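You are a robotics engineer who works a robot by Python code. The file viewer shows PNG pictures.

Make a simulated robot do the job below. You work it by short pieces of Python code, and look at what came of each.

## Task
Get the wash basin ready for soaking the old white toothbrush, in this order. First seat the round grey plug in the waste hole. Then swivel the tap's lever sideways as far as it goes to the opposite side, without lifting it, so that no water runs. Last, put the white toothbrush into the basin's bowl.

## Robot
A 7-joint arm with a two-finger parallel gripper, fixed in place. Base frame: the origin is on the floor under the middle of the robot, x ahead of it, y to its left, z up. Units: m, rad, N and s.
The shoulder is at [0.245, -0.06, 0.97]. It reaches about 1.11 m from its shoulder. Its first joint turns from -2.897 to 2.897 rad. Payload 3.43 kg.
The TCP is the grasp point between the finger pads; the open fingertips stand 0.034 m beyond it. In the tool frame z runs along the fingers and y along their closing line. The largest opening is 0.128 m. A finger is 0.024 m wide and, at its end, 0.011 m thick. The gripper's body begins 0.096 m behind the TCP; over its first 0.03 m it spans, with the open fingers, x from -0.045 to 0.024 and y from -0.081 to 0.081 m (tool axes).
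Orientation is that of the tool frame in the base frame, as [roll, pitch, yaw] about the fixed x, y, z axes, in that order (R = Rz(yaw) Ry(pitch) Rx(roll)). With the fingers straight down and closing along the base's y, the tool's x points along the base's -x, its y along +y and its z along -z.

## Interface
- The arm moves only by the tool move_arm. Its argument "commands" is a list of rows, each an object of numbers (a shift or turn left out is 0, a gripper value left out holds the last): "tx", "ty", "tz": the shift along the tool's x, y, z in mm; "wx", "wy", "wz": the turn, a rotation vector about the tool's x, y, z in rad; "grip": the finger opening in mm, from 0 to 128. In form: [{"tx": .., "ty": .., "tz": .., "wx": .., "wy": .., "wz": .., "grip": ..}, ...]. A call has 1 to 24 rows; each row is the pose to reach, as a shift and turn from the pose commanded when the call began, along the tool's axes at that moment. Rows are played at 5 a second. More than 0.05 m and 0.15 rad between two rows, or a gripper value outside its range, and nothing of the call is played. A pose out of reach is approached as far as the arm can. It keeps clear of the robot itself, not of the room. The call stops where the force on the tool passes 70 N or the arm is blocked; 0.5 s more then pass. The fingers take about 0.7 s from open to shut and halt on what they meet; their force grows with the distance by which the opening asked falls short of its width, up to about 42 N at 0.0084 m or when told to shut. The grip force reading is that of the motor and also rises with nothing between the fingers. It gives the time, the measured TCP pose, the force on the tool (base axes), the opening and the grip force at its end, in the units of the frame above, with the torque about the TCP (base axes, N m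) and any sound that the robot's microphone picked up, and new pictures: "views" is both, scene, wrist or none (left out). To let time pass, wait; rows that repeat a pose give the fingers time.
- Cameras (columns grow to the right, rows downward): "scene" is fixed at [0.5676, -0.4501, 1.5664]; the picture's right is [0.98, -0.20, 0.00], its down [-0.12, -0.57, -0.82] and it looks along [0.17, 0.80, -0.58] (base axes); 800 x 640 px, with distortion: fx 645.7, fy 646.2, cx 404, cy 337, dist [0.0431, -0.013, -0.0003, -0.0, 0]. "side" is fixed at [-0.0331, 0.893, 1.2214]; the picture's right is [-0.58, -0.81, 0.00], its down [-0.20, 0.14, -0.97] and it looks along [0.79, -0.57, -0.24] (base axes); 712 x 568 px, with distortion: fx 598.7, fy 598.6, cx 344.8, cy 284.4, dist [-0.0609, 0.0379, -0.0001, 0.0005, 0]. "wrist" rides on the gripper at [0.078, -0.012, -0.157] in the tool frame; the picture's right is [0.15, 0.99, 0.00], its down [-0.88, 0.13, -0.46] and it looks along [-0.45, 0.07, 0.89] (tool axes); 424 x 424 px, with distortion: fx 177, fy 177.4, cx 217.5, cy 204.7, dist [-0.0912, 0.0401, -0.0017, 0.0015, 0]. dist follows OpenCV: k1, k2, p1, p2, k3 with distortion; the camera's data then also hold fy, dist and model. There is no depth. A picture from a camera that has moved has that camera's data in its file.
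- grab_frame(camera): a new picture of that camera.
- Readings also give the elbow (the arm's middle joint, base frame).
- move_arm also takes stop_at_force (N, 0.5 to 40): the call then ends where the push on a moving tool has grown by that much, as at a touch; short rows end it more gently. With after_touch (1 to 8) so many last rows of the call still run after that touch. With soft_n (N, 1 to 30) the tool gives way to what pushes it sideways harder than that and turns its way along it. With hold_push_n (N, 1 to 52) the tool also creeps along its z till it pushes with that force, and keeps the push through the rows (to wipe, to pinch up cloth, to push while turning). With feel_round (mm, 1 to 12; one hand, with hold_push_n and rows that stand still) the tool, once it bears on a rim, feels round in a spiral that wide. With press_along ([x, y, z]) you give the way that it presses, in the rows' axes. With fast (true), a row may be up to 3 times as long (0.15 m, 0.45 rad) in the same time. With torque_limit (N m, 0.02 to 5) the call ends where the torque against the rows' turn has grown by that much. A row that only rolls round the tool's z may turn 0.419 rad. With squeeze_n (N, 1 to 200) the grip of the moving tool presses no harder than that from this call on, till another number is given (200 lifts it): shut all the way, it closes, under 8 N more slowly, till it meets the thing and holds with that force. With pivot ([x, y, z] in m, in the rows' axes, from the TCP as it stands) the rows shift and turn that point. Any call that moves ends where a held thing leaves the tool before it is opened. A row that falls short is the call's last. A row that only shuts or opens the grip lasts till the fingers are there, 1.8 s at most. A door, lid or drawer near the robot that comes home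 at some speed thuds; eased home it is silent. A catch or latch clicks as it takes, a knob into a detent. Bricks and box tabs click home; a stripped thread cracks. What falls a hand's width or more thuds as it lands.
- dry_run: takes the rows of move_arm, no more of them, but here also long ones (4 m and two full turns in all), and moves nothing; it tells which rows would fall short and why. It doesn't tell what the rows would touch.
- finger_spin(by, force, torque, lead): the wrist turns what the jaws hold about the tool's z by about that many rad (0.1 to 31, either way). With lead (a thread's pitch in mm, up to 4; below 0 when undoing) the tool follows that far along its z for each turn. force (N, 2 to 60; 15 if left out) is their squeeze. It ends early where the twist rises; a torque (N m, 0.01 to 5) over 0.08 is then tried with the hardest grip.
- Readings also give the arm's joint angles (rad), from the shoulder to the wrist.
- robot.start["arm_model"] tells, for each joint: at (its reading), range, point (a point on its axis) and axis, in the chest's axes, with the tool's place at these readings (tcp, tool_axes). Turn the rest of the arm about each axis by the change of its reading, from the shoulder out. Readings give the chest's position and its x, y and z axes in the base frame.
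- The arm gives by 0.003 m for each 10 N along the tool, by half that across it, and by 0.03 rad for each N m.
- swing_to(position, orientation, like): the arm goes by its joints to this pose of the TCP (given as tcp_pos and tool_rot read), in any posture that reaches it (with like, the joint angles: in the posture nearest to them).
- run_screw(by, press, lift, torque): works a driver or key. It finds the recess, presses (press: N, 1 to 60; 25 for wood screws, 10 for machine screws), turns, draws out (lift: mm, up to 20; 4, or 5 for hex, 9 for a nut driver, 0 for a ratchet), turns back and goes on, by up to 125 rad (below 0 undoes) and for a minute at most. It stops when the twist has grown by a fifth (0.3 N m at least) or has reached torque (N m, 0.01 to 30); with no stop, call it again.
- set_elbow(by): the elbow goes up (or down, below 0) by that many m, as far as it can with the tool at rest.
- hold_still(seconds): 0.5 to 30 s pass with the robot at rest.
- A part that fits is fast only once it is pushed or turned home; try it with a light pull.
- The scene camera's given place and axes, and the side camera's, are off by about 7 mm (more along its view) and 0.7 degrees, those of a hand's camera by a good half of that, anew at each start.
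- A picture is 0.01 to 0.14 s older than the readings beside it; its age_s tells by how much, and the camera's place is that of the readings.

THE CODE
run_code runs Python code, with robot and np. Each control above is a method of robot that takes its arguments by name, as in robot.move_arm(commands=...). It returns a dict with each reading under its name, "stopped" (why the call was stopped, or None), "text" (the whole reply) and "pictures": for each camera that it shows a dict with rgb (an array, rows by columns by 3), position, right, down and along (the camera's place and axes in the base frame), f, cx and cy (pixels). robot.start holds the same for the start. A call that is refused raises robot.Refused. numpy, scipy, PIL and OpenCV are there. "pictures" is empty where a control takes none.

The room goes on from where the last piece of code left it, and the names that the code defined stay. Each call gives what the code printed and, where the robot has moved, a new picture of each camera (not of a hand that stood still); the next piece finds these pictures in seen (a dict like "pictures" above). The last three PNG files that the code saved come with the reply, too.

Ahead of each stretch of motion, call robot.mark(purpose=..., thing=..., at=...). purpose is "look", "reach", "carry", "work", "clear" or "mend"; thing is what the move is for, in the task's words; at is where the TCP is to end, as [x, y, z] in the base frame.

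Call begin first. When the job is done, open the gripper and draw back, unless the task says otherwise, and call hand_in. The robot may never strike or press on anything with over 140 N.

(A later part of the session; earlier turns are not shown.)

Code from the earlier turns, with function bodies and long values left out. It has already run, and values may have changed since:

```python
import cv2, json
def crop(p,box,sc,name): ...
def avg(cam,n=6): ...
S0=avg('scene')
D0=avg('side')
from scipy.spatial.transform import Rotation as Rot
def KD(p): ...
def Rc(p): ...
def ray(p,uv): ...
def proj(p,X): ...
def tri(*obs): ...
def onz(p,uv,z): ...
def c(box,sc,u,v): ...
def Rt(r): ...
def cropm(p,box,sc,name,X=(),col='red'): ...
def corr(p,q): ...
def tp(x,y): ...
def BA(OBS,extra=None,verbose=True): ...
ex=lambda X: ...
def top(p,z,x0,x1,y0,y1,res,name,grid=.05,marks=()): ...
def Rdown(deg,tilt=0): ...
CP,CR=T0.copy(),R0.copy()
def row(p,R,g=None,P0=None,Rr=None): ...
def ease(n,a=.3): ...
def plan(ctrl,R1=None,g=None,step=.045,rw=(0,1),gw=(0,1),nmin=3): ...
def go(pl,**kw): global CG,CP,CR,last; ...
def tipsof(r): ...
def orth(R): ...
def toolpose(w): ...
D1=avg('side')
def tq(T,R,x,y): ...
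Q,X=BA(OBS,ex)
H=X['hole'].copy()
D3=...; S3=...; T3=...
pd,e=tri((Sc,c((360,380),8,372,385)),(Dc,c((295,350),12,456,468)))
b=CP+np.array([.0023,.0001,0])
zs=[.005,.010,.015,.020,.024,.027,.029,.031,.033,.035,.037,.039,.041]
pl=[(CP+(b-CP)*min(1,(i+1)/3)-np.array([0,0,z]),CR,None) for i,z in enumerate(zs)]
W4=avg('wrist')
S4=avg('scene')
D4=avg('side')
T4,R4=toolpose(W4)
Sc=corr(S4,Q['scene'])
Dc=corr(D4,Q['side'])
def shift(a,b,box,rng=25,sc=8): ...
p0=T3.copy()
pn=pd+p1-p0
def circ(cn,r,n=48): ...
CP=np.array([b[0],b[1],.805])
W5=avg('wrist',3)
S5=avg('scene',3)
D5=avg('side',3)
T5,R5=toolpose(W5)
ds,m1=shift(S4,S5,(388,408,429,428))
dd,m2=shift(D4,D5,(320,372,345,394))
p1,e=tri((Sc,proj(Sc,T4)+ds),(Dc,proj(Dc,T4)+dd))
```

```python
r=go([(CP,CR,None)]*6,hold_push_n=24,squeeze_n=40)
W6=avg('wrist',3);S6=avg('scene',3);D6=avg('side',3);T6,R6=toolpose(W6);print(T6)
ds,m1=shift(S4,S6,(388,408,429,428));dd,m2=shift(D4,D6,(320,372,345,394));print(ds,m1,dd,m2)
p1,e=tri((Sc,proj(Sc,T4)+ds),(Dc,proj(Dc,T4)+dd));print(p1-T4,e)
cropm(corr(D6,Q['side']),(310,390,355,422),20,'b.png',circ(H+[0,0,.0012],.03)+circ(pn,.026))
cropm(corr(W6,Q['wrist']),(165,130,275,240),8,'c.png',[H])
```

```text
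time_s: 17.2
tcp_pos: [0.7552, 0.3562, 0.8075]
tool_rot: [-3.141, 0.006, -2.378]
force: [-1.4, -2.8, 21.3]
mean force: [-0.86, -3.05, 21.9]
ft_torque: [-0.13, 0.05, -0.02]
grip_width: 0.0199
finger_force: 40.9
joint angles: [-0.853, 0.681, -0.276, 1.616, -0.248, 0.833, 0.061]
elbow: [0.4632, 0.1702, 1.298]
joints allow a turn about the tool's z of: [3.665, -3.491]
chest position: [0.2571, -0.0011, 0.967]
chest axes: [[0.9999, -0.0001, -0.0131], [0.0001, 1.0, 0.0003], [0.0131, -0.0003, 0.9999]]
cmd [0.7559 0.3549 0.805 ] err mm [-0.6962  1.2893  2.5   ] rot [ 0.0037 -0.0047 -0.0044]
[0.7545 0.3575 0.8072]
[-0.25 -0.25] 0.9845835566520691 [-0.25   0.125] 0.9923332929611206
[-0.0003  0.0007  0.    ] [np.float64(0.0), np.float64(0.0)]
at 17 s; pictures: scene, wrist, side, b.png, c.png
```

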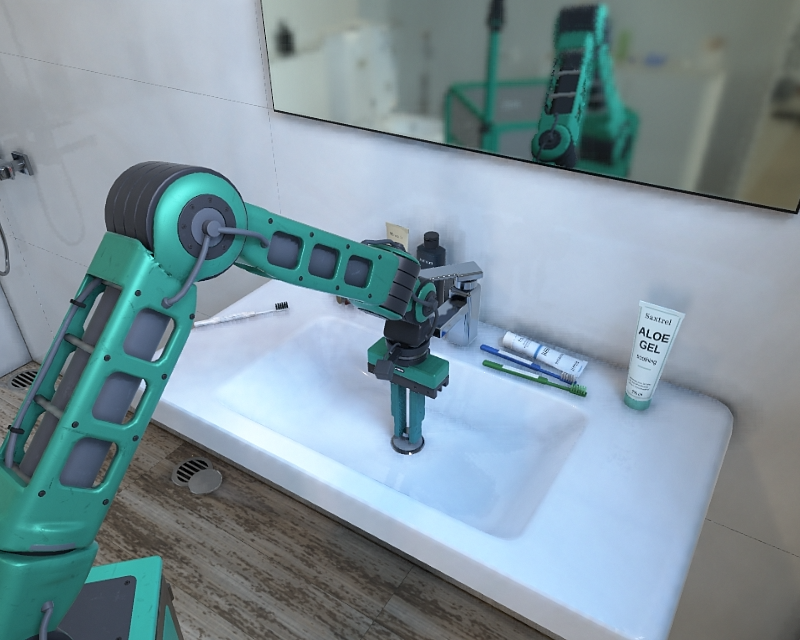

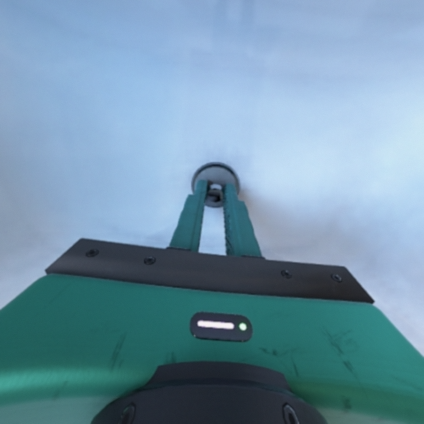

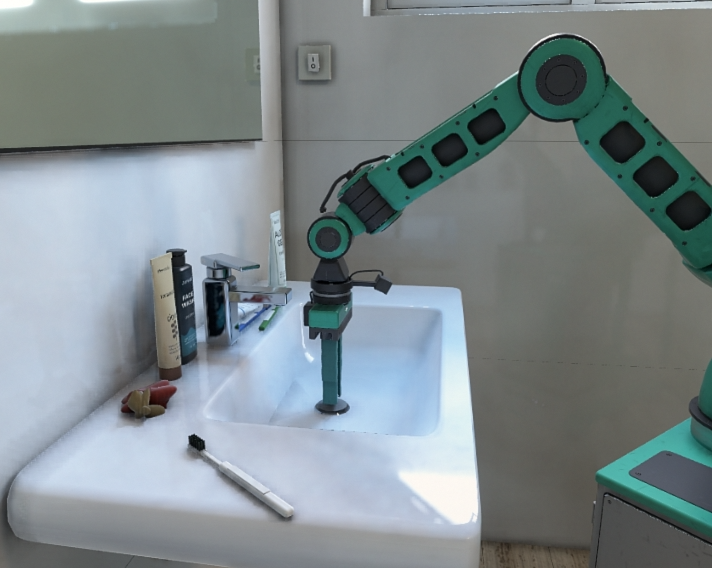

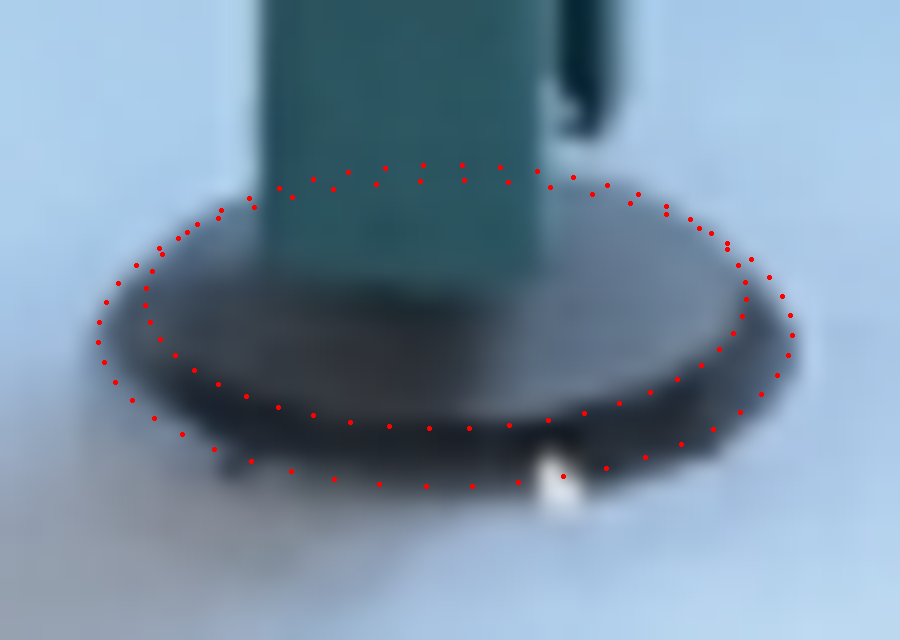

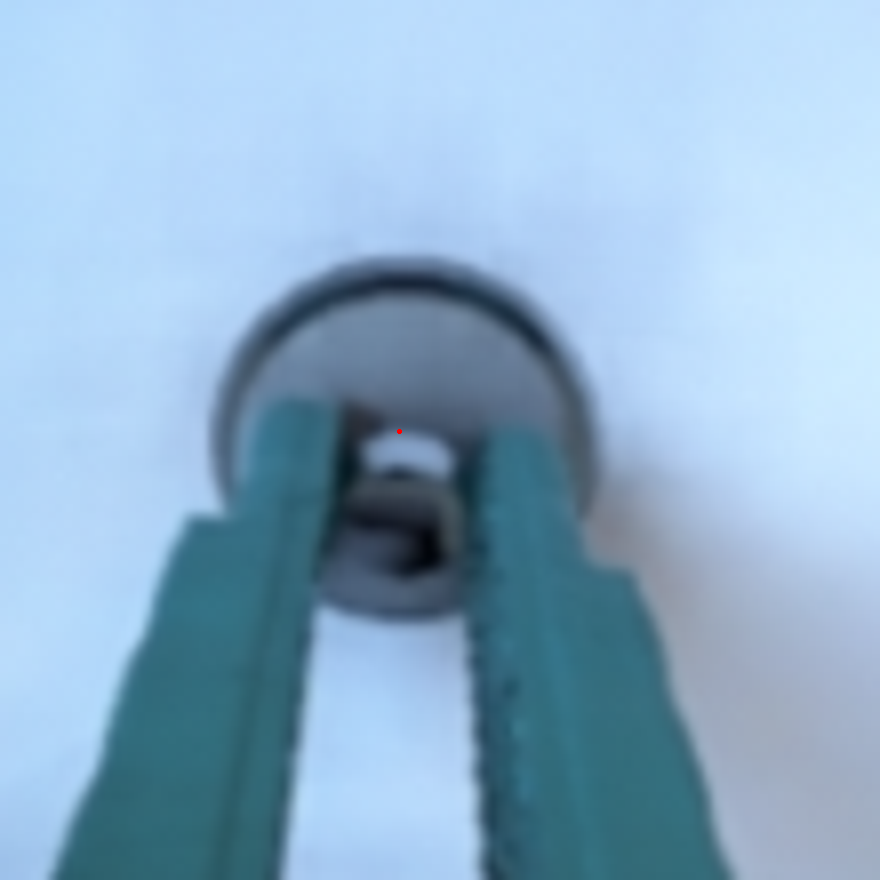

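```python
S=corr(S0,Q['scene']);D=corr(D0,Q['side'])
pv,e=tri((S,c((370,210),6,575,432)),(D,c((150,220),6,415,312)));print('pivot',pv,e)
tip=(X['levtipL']+X['levtipR'])/2;back=(X['levbackL']+X['levbackR'])/2
print('heading',np.degrees(np.arctan2(*(tip-back)[1::-1])),np.degrees(np.arctan2(*(tip-pv)[1::-1])),np.linalg.norm((tip-pv)[:2]))
sp=(X['spoutL']+X['spoutR'])/2;print('spout',np.degrees(np.arctan2(*(sp-pv)[1::-1])),'hole',np.degrees(np.arctan2(*(H-pv)[1::-1])))
PV=pv.copy()
def lev(yaw,rad=.080,lat=0.,z=1.012,tilt=20):
    a=np.radians(yaw);f=np.array([np.cos(a),np.sin(a),0]);l=np.array([-np.sin(a),np.cos(a),0]);R=Rdown(yaw,tilt)
    cpt=np.array([PV[0],PV[1],z])-rad*f+lat*l
    return cpt-R[:,2]*.018,R
print(lev(5.5))
CP=np.array([.7545,.3555,.8012]);CG=20.
test=[((.745,.35,.93),Rdown(44,5)),lev(5.5,.135,0,1.035),lev(5.5)]+[lev(a,lat=-.01) for a in(25,45,65,85,100)]+[lev(90,.13,0,1.07),((.48,.66,.96),Rdown(8)),((.48,.66,.9),Rdown(8))]
print(robot.dry_run(commands=[row(*x) for x in test])['text'])
cropm(S,(370,210,530,370),6,'a.png',circ(pv,.02,24)+[[pv[0],pv[1],1.0155]])
cropm(D,(150,220,310,380),6,'b.png',circ(pv,.02,24)+[[pv[0],pv[1],1.0155]])
```

```text
pivot [0.8904 0.4917 0.9885] [np.float64(0.5), np.float64(0.5)]
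heading -174.19361560269434 -174.8837557683132 0.1007663089660331
spout -135.1847217791352 hole -134.98151998802757
(array([0.8046, 0.4834, 1.0289]), array([[-0.9354, -0.0958,  0.3404],
       [-0.0901,  0.9954,  0.0328],
       [-0.342 ,  0.    , -0.9397]]))
every row is in reach
at 17 s; pictures: scene, wrist, side, a.png, b.png
```

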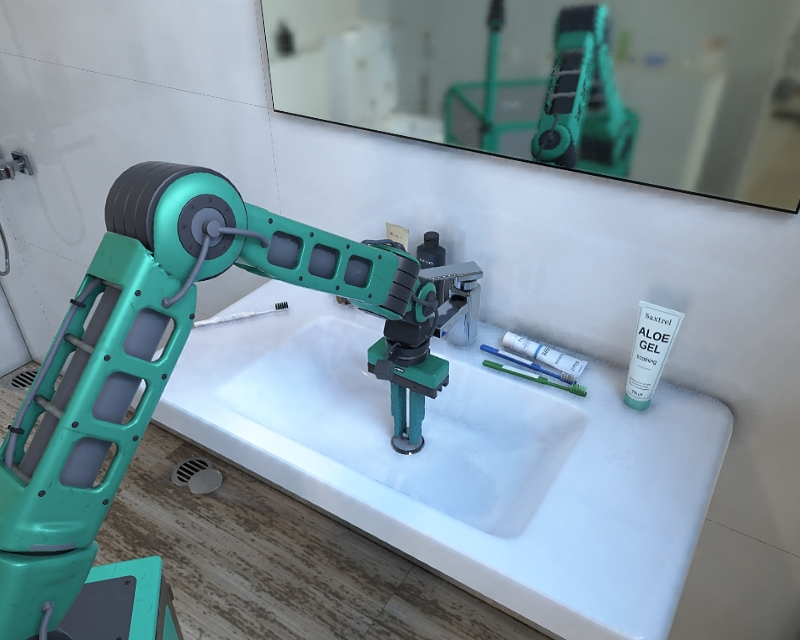

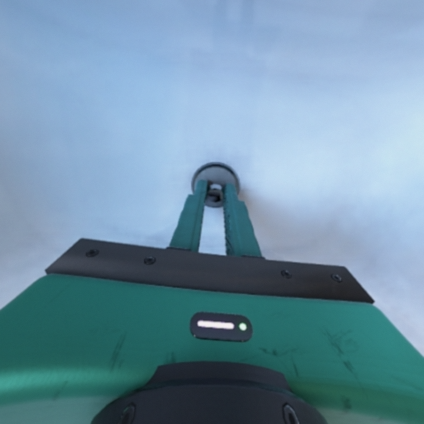

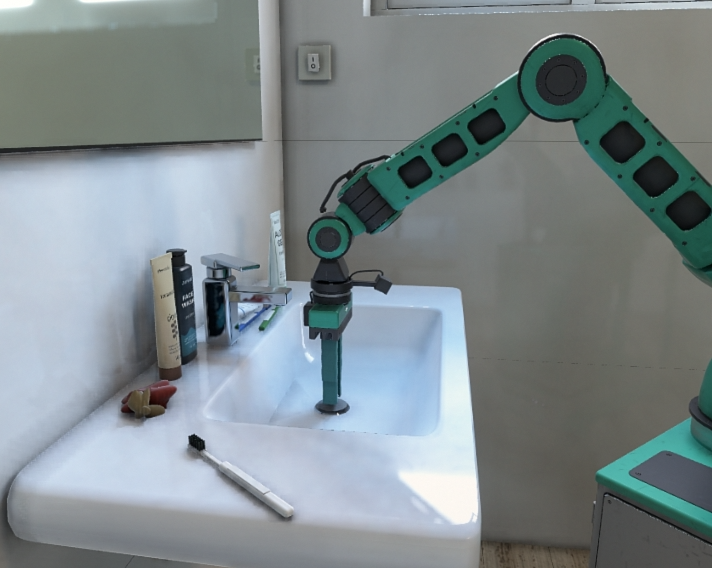

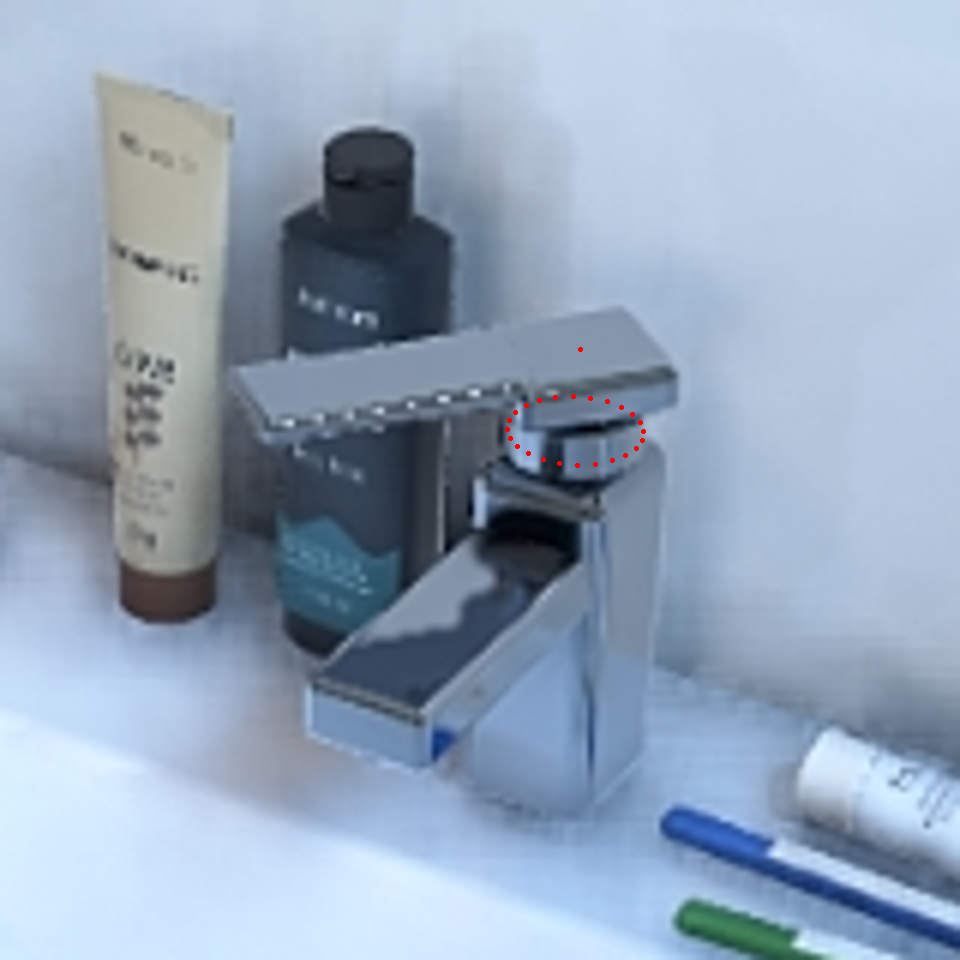

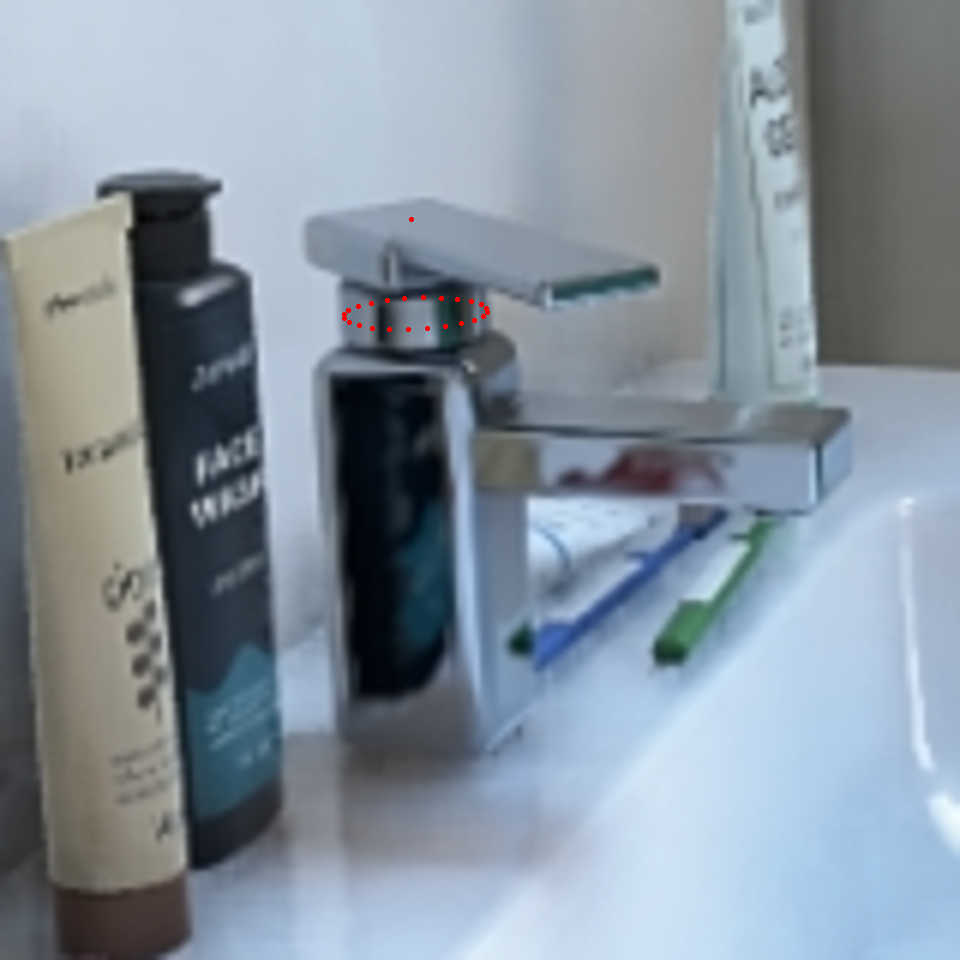

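```python
robot.mark(purpose='clear',thing='round grey plug',at=[.751,.352,.87])
u=CP+np.array([0,0,.0055])
pl=[(u,CR,None),(u,CR,44.)]+[(u+np.array([-dx,-dx,dz]),CR,44.) for dx,dz in[(0,.006),(0,.02),(.001,.04),(.0025,.056),(.0035,.063)]]
r=go(pl)
W7=avg('wrist',4);S7=avg('scene',4);D7=avg('side',4)
cropm(corr(S7,Q['scene']),(380,410,435,465),16,'a.png',[H])
cropm(corr(D7,Q['side']),(310,385,355,422),20,'b.png',circ(H+[0,0,.0012],.03)+circ(pn,.026))
cropm(corr(W7,Q['wrist']),(175,130,255,210),11,'c.png',[H])
```

```text
time_s: 19.7
tcp_pos: [0.7505, 0.3517, 0.8655]
tool_rot: [3.141, 0.005, -2.378]
force: [-0.4, -1.0, 0.1]
ft_torque: [0.02, 0.02, 0.04]
grip_width: 0.0438
finger_force: 0.1
joint angles: [-0.852, 0.6, -0.272, 1.599, -0.246, 0.93, 0.063]
elbow: [0.4452, 0.1489, 1.3257]
joints allow a turn about the tool's z of: [3.84, -3.665]
chest position: [0.257, 0.0012, 0.9655]
chest axes: [[0.9999, 0.0, -0.0137], [0.0, 1.0, 0.0], [0.0137, 0.0, 0.9999]]
cmd [0.751  0.352  0.8697] err mm [-0.5 -0.3 -4.2] rot [ 0.0039 -0.0032 -0.0044]
at 20 s; pictures: scene, wrist, side, a.png, b.png, c.png
```

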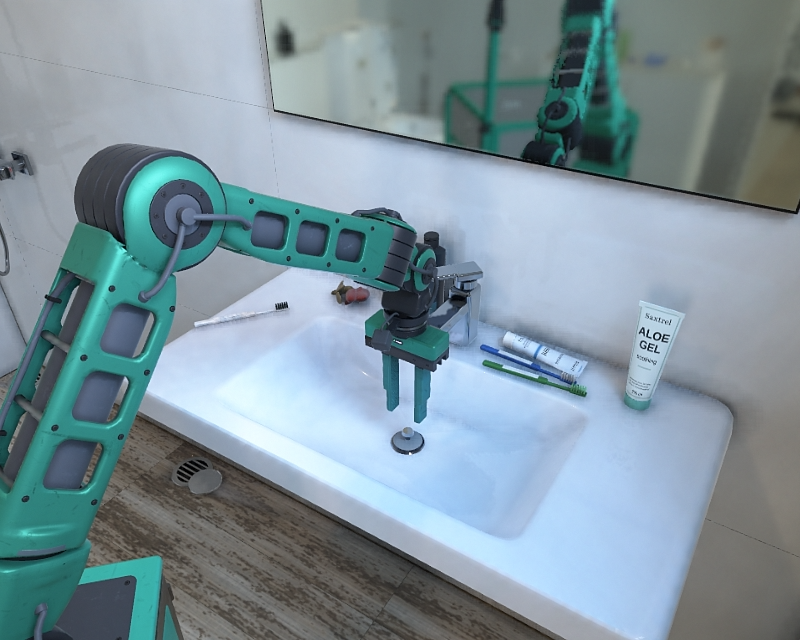

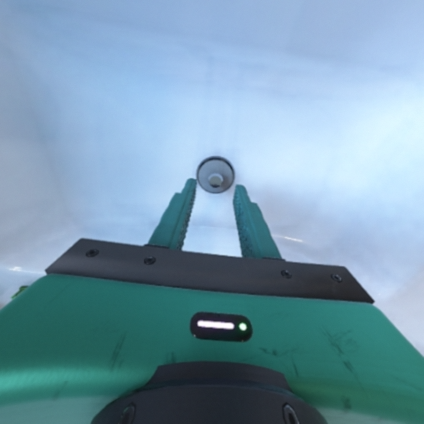

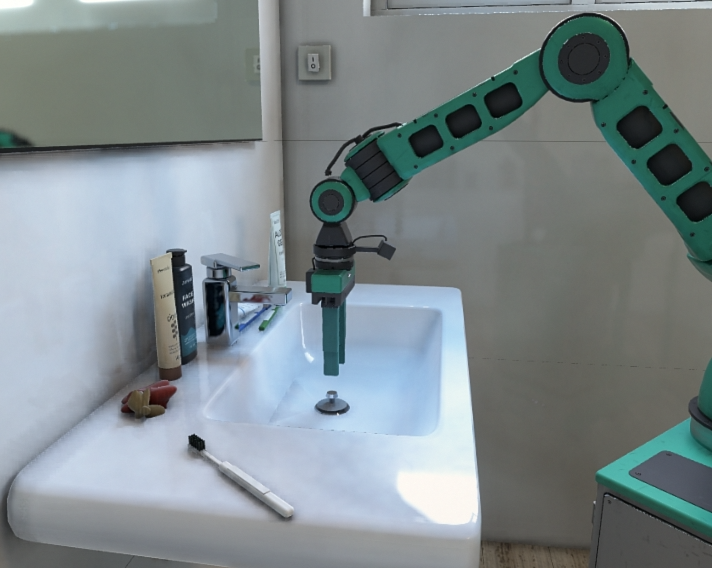

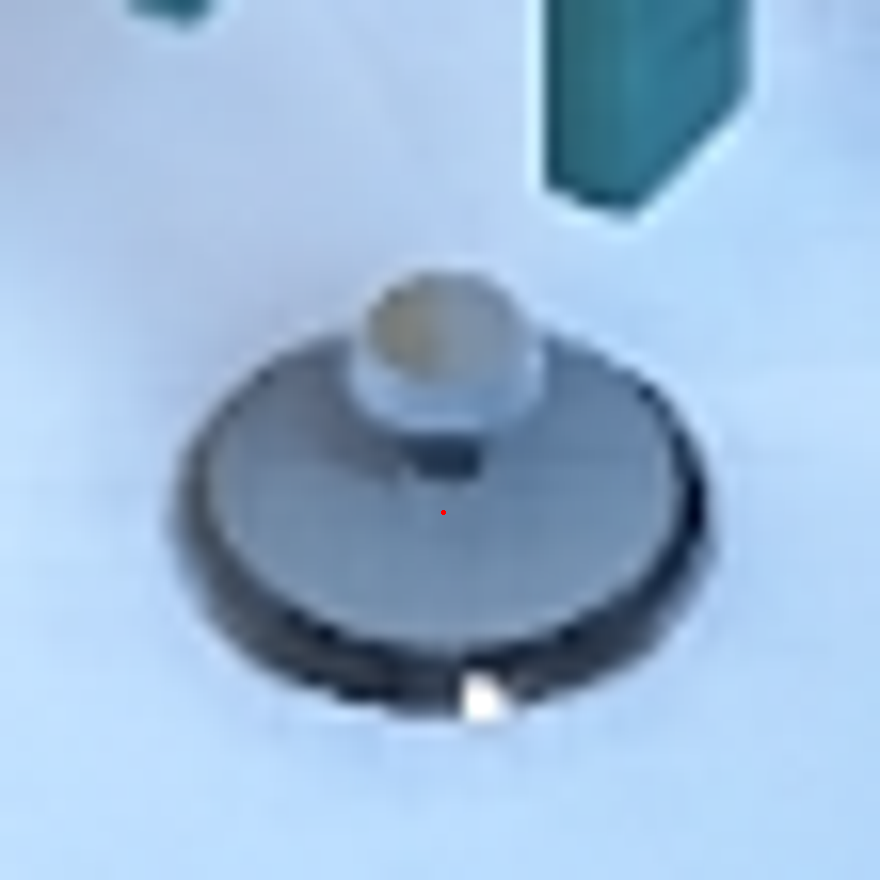

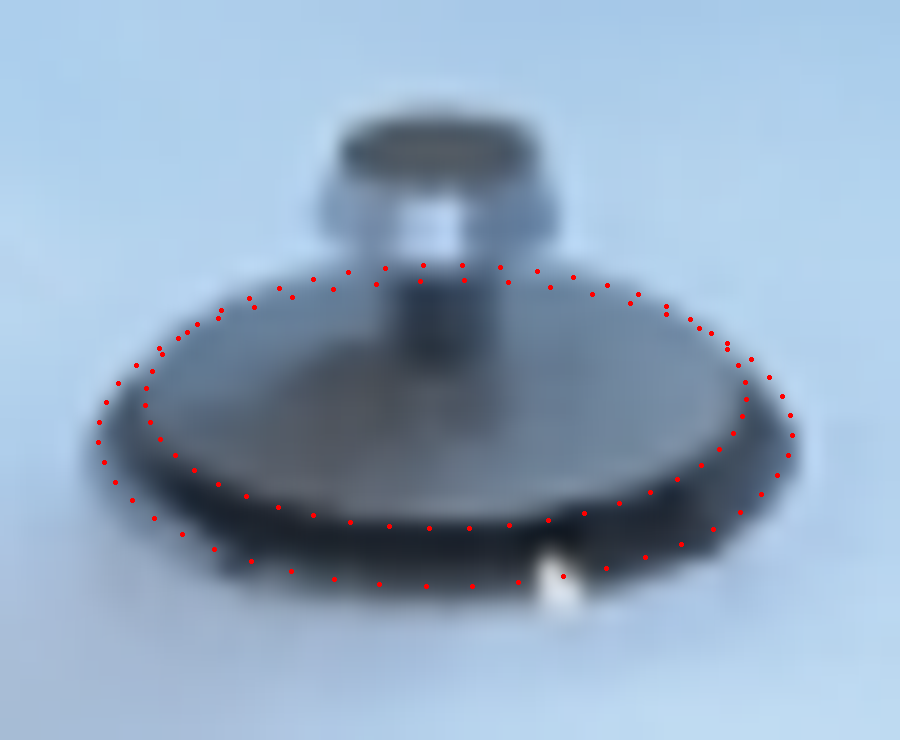

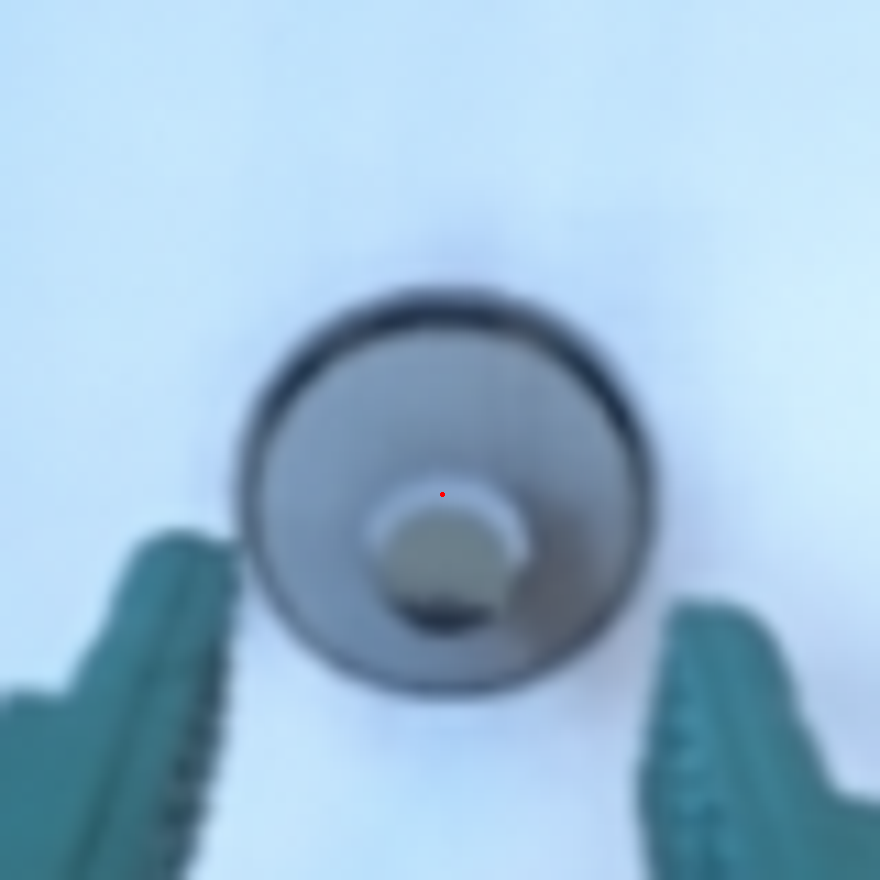

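```python
T7,R7=toolpose(W7);print(T7)
CP=np.array([.7505,.352,(.8655+T7[2])/2]);CR=Rot.from_rotvec([.002,-.001,-.003]).as_matrix()@CR
def boxpts(o,a,b,cv,n=(14,5,3)): return np.array([o+a*i+b*j+cv*k for i in np.linspace(0,1,n[0]) for j in np.linspace(-.5,.5,n[1]) for k in np.linspace(0,1,n[2])])
def dirv(d): return np.array([np.cos(np.radians(d)),np.sin(np.radians(d)),0])
Z=np.array([0,0,1.])
def obst(ly):
    return {'spout':boxpts(np.r_[PV[:2],.94],dirv(225)*.122,dirv(135)*.04,Z*.022),
    'lever':boxpts(np.r_[PV[:2],1.008]+dirv(ly)*.023,-dirv(ly)*.125,dirv(ly+90)*.038,Z*.009),
    'bottles':np.vstack([boxpts(np.array([x,y,.863])-dirv(135)*.03,dirv(135)*.06,dirv(45)*.04,Z*.185,(4,3,12)) for x,y in[(.798,.62),(.848,.578),(1.116,.257)]]),
    'wall':boxpts(np.array([.74,.74,.87]),dirv(-45)*.7,Z*0,Z*.6,(50,1,40))}
def clear(pl,ly):
    O=obst(ly);out={k:(9,None) for k in O};g=CG
    for i,(p,R,gg) in enumerate(pl):
        g=g if gg is None else gg;h=g/2e3
        B=[((-.012,h,-.096),(.012,h+.016,.034)),((-.012,-h-.016,-.096),(.012,-h,.034)),((-.046,-.081,-.155),(.026,.081,-.096)),((-.05,-.055,-.30),(.05,.055,-.155)),((.05,-.035,-.19),(.11,.01,-.14))]
        for k,Pp in O.items():
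            L=(Pp-p)@R
            d=min(np.linalg.norm(np.maximum(0,np.maximum(np.array(lo)-L,L-np.array(hi))),axis=1).min() for lo,hi in B)
            if d<out[k][0]: out[k]=(round(d,3),i)
    return out
hp,hR=lev(5.4,.125,0,1.035)
pl=plan([(.742,.344,.97),(.70,.40,1.06),hp-dirv(5.4)*.05+Z*.015,hp],hR,60,step=.035,rw=(.15,.9),gw=(.3,.8))
print(np.array([x[0] for x in pl]));cl=clear(pl,5.4);print(cl)
d=robot.dry_run(commands=[row(*x) for x in pl])['text'];print(d)
if d.startswith('every') and cl['spout'][0]>.02 and cl['lever'][0]>.01:
    robot.mark(purpose='reach',thing="tap's lever",at=list(lev(5.4)[0]))
    r=go(pl)
    W8=avg('wrist',4);S8=avg('scene',4);D8=avg('side',4);T8,R8=toolpose(W8);print(T8)
    m=[X[k] for k in('levtipL','levtipR','levbackL','levbackR','spoutL','spoutR')]+tipsof(r)
    cropm(corr(S8,Q['scene']),(350,210,510,370),6,'a.png',m)
    cropm(corr(D8,Q['side']),(170,190,330,350),6,'b.png',m)
    cropm(corr(W8,Q['wrist']),(130,130,290,290),6,'c.png',m)
```

```text
[0.7504 0.3524 0.8641]
[[0.7498 0.3515 0.8724]
 [0.7473 0.3516 0.8934]
 [0.7424 0.3548 0.9229]
 [0.7359 0.3627 0.9539]
 [0.729  0.3751 0.9834]
 [0.7228 0.3923 1.0104]
 [0.7191 0.4147 1.0339]
 [0.7212 0.442  1.0512]
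 [0.7347 0.4676 1.0572]
 [0.7526 0.478  1.054 ]
 [0.7598 0.4793 1.0519]]
{'spout': (np.float64(0.031), 0), 'lever': (np.float64(0.014), 10), 'bottles': (np.float64(0.064), 10), 'wall': (np.float64(0.111), 10)}
every row is in reach
time_s: 22.4
tcp_pos: [0.7601, 0.4802, 1.0522]
tool_rot: [-3.138, 0.347, -3.042]
force: [0.2, -0.3, 0.1]
ft_torque: [0.0, 0.0, 0.0]
grip_width: 0.06
finger_force: 0.0
joint angles: [-1.108, 0.562, -0.278, 1.23, 0.246, 1.101, 0.559]
elbow: [0.3772, 0.1797, 1.3333]
joints allow a turn about the tool's z of: [3.316, -4.712]
chest position: [0.257, 0.0012, 0.9655]
chest axes: [[0.9999, 0.0, -0.0138], [0.0, 1.0, -0.0001], [0.0138, 0.0001, 0.9999]]
cmd [0.7598 0.4793 1.0519] err mm [0.3051 0.871  0.2855] rot [-0.0036  0.0017  0.0041]
[0.7606 0.4795 1.0513]
at 22 s; pictures: scene, wrist, side, a.png, b.png, c.png
```

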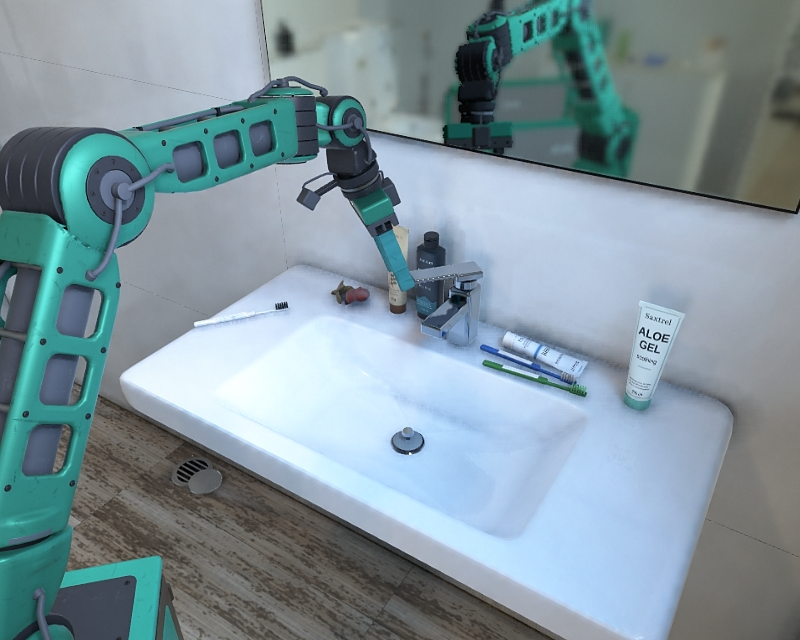

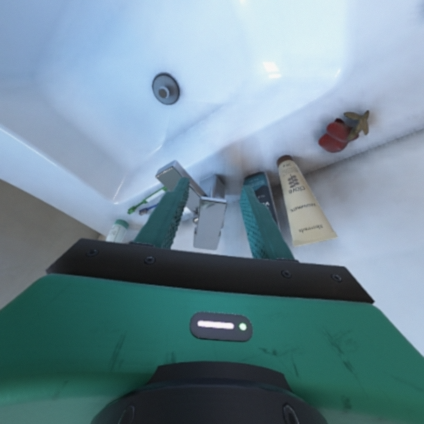

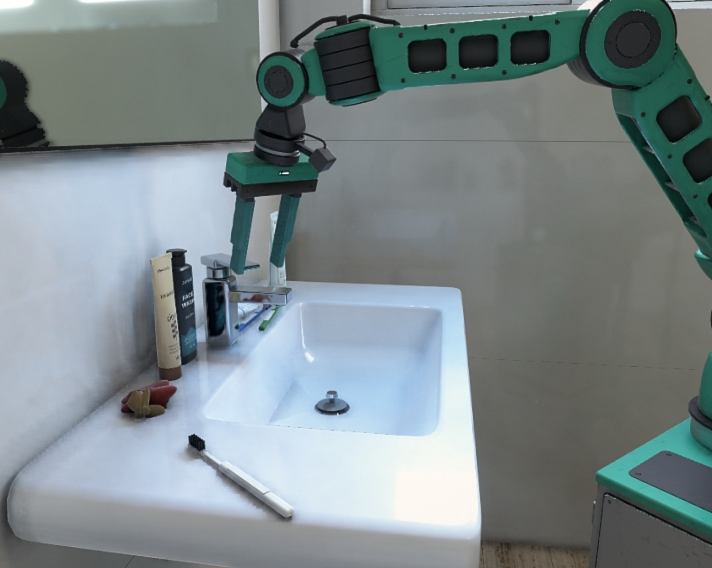

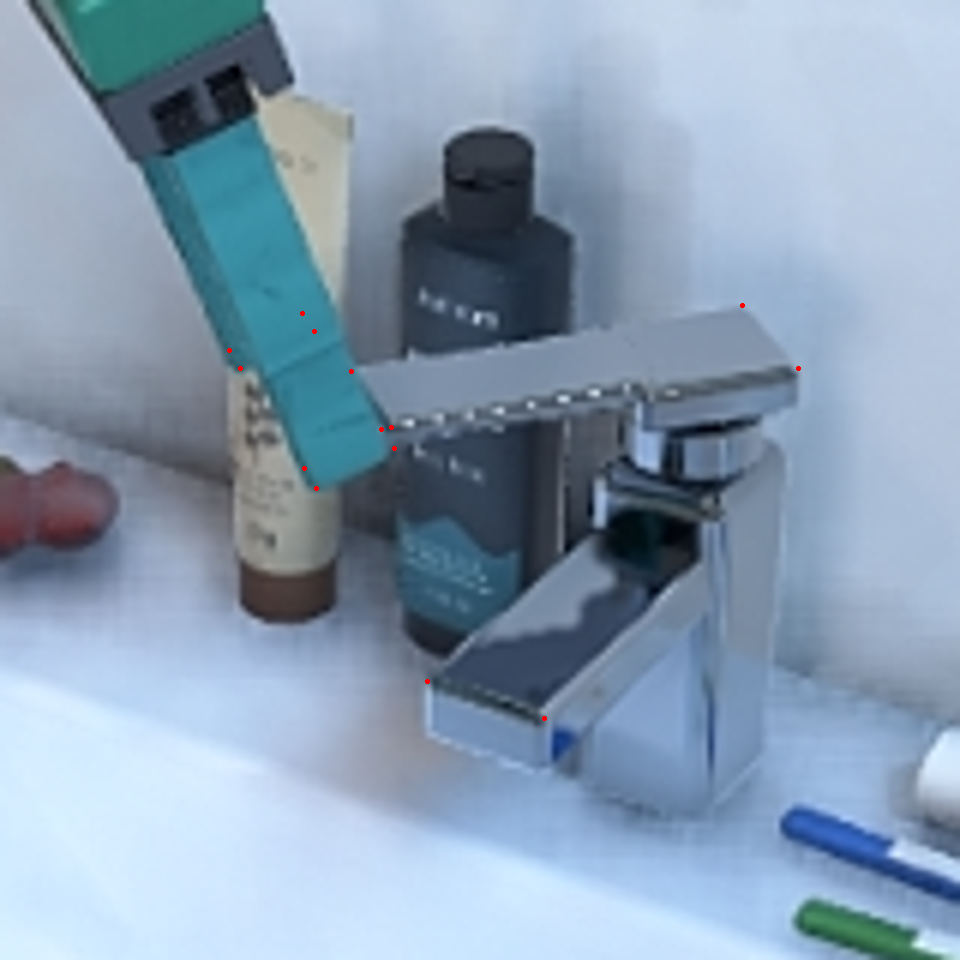

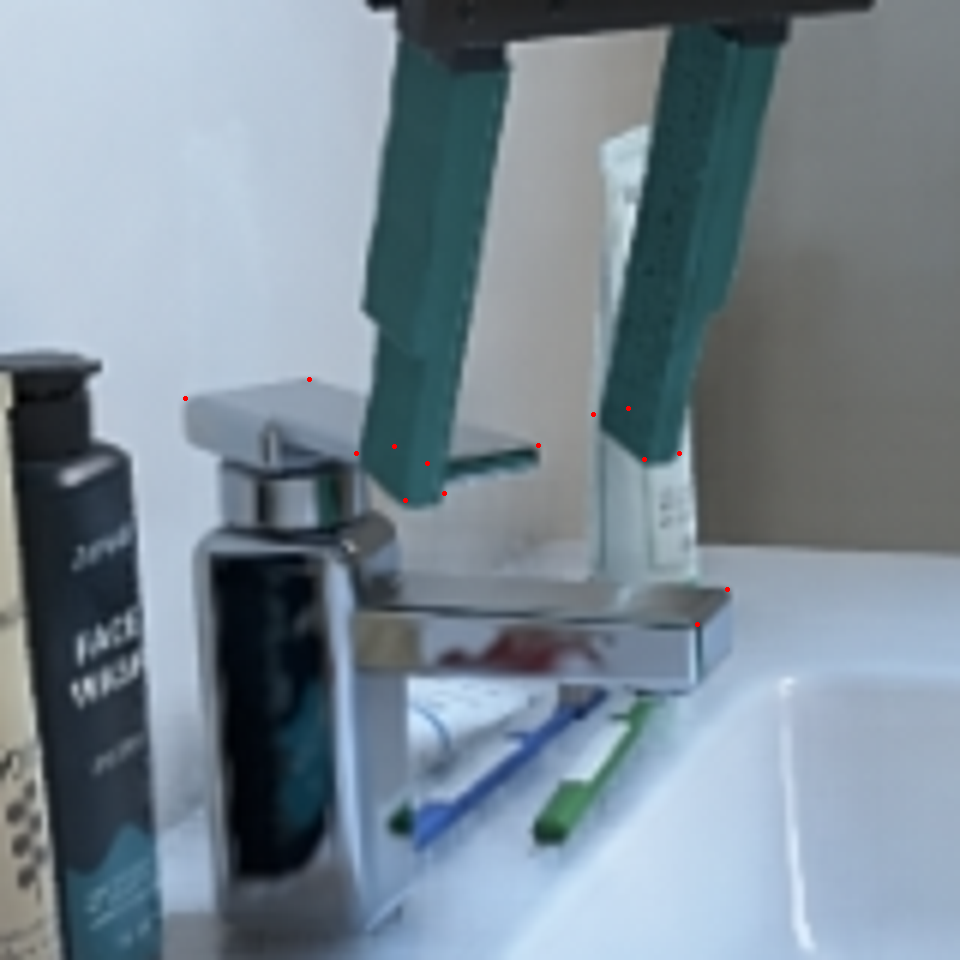

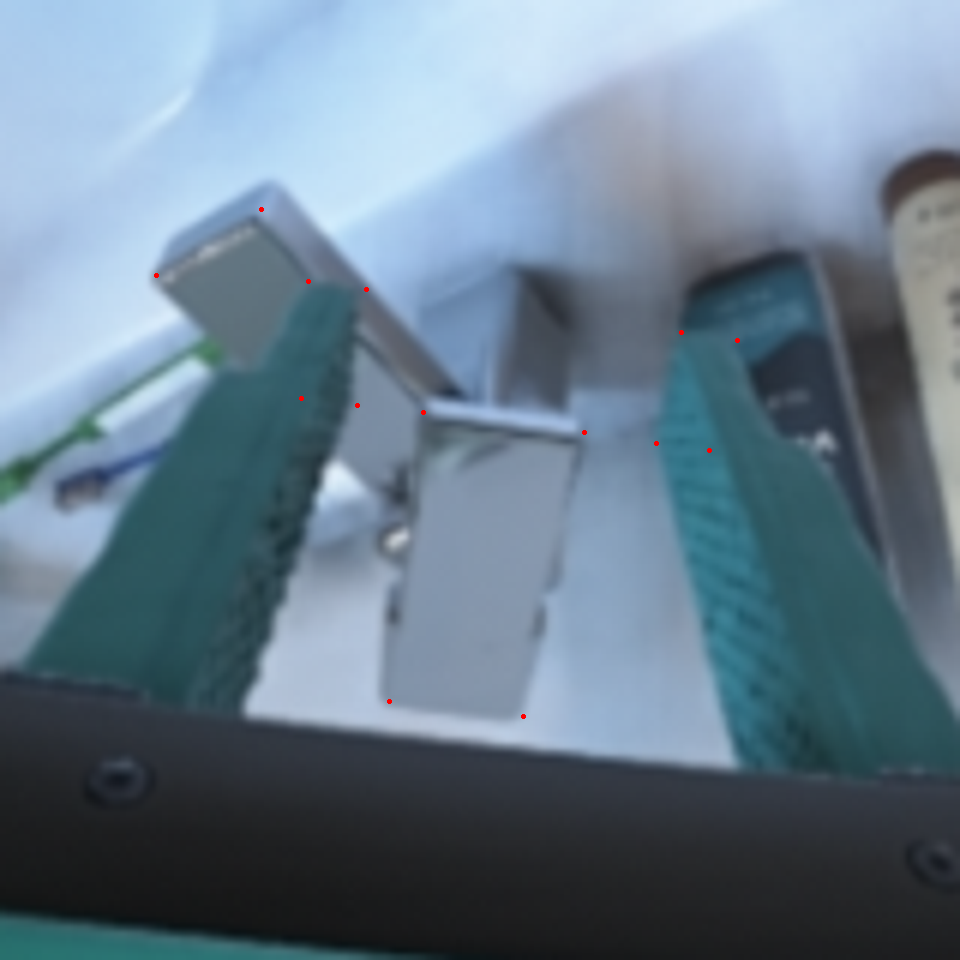

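```python
p,R=lev(5.4,.080,-.006,1.013)
pl=plan([p-dirv(5.4)*.02+Z*.004+dirv(95)*.004,p],R,None,step=.018)
arc=[(*lev(5.4+(81-5.4)*u,.080,-.006-.006*min(1,u*8),1.013-.002*u),None) for u in ease(22,.15)]
fin=[(*lev(a,.080,-.012,1.011),None) for a in (90,100,105)]
print(clear(pl,5.4));print(clear(arc,5.4));print(clear(fin,90))
robot.mark(purpose='reach',thing="tap's lever",at=list(p))
r=go(pl)
d=robot.dry_run(commands=[row(*x) for x in arc])['text'];print(d)
if d.startswith('every') and not r['stopped'] and np.linalg.norm(r['force'])<3:
    robot.mark(purpose='work',thing="tap's lever",at=list(lev(90,.08,-.012,1.011)[0]))
    r=go(arc,stop_at_force=20)
def levpts(y):
    Rz=Rot.from_euler('z',y-5.4,degrees=True).as_matrix()
    return [PV+Rz@(X[k]-PV) for k in('levtipL','levtipR','levbackL','levbackR')]
def levlook(y):
    global W9,S9,D9
    W9=avg('wrist',3);S9=avg('scene',3);D9=avg('side',3);m=levpts(y)
    cropm(corr(S9,Q['scene']),(380,210,540,370),6,'a.png',m)
    cropm(corr(D9,Q['side']),(170,190,330,350),6,'b.png',m)
    cropm(corr(W9,Q['wrist']),(130,130,290,290),6,'c.png',m)
levlook(81)
```

```text
{'spout': (np.float64(0.032), 3), 'lever': (np.float64(0.005), 3), 'bottles': (np.float64(0.036), 3), 'wall': (np.float64(0.08), 3)}
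{'spout': (np.float64(0.03), 16), 'lever': (np.float64(0.0), 1), 'bottles': (np.float64(0.037), 0), 'wall': (np.float64(0.076), 21)}
{'spout': (np.float64(0.034), 0), 'lever': (np.float64(0.0), 0), 'bottles': (np.float64(0.112), 2), 'wall': (np.float64(0.027), 2)}
time_s: 23.7
tcp_pos: [0.8055, 0.4776, 1.0308]
tool_rot: [-3.138, 0.345, -3.042]
force: [0.4, 0.6, 0.1]
ft_torque: [-0.01, 0.0, -0.02]
grip_width: 0.06
finger_force: 0.0
joint angles: [-1.026, 0.634, -0.257, 1.155, 0.202, 1.094, 0.546]
elbow: [0.4161, 0.1947, 1.3122]
joints allow a turn about the tool's z of: [3.316, -4.712]
chest position: [0.257, 0.0012, 0.9656]
chest axes: [[0.9999, 0.0, -0.0137], [0.0, 1.0, 0.0], [0.0137, 0.0, 0.9999]]
cmd [0.8052 0.4776 1.0299] err mm [0.3402 0.0095 0.8855] rot [-0.0038  0.0037  0.0041]
every row is in reach
time_s: 29.9
tcp_pos: [0.8898, 0.4046, 1.0277]
tool_rot: [3.138, 0.345, -1.731]
force: [0.0, 0.2, 0.0]
ft_torque: [0.02, 0.0, -0.01]
grip_width: 0.06
finger_force: 0.0
joint angles: [-0.482, 0.73, -0.012, 0.96, -0.716, 1.136, -0.243]
elbow: [0.5428, 0.0935, 1.2815]
joints allow a turn about the tool's z of: [5.061, -3.491]
chest position: [0.2571, 0.0012, 0.9655]
chest axes: [[0.9999, 0.0, -0.0138], [0.0, 1.0, 0.0], [0.0138, 0.0, 0.9999]]
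cmd [0.8887 0.4047 1.0279] err mm [ 1.0564 -0.0991 -0.2145] rot [-0.0035  0.004  -0.0019]
at 30 s; pictures: scene, wrist, side, a.png, b.png, c.png
```

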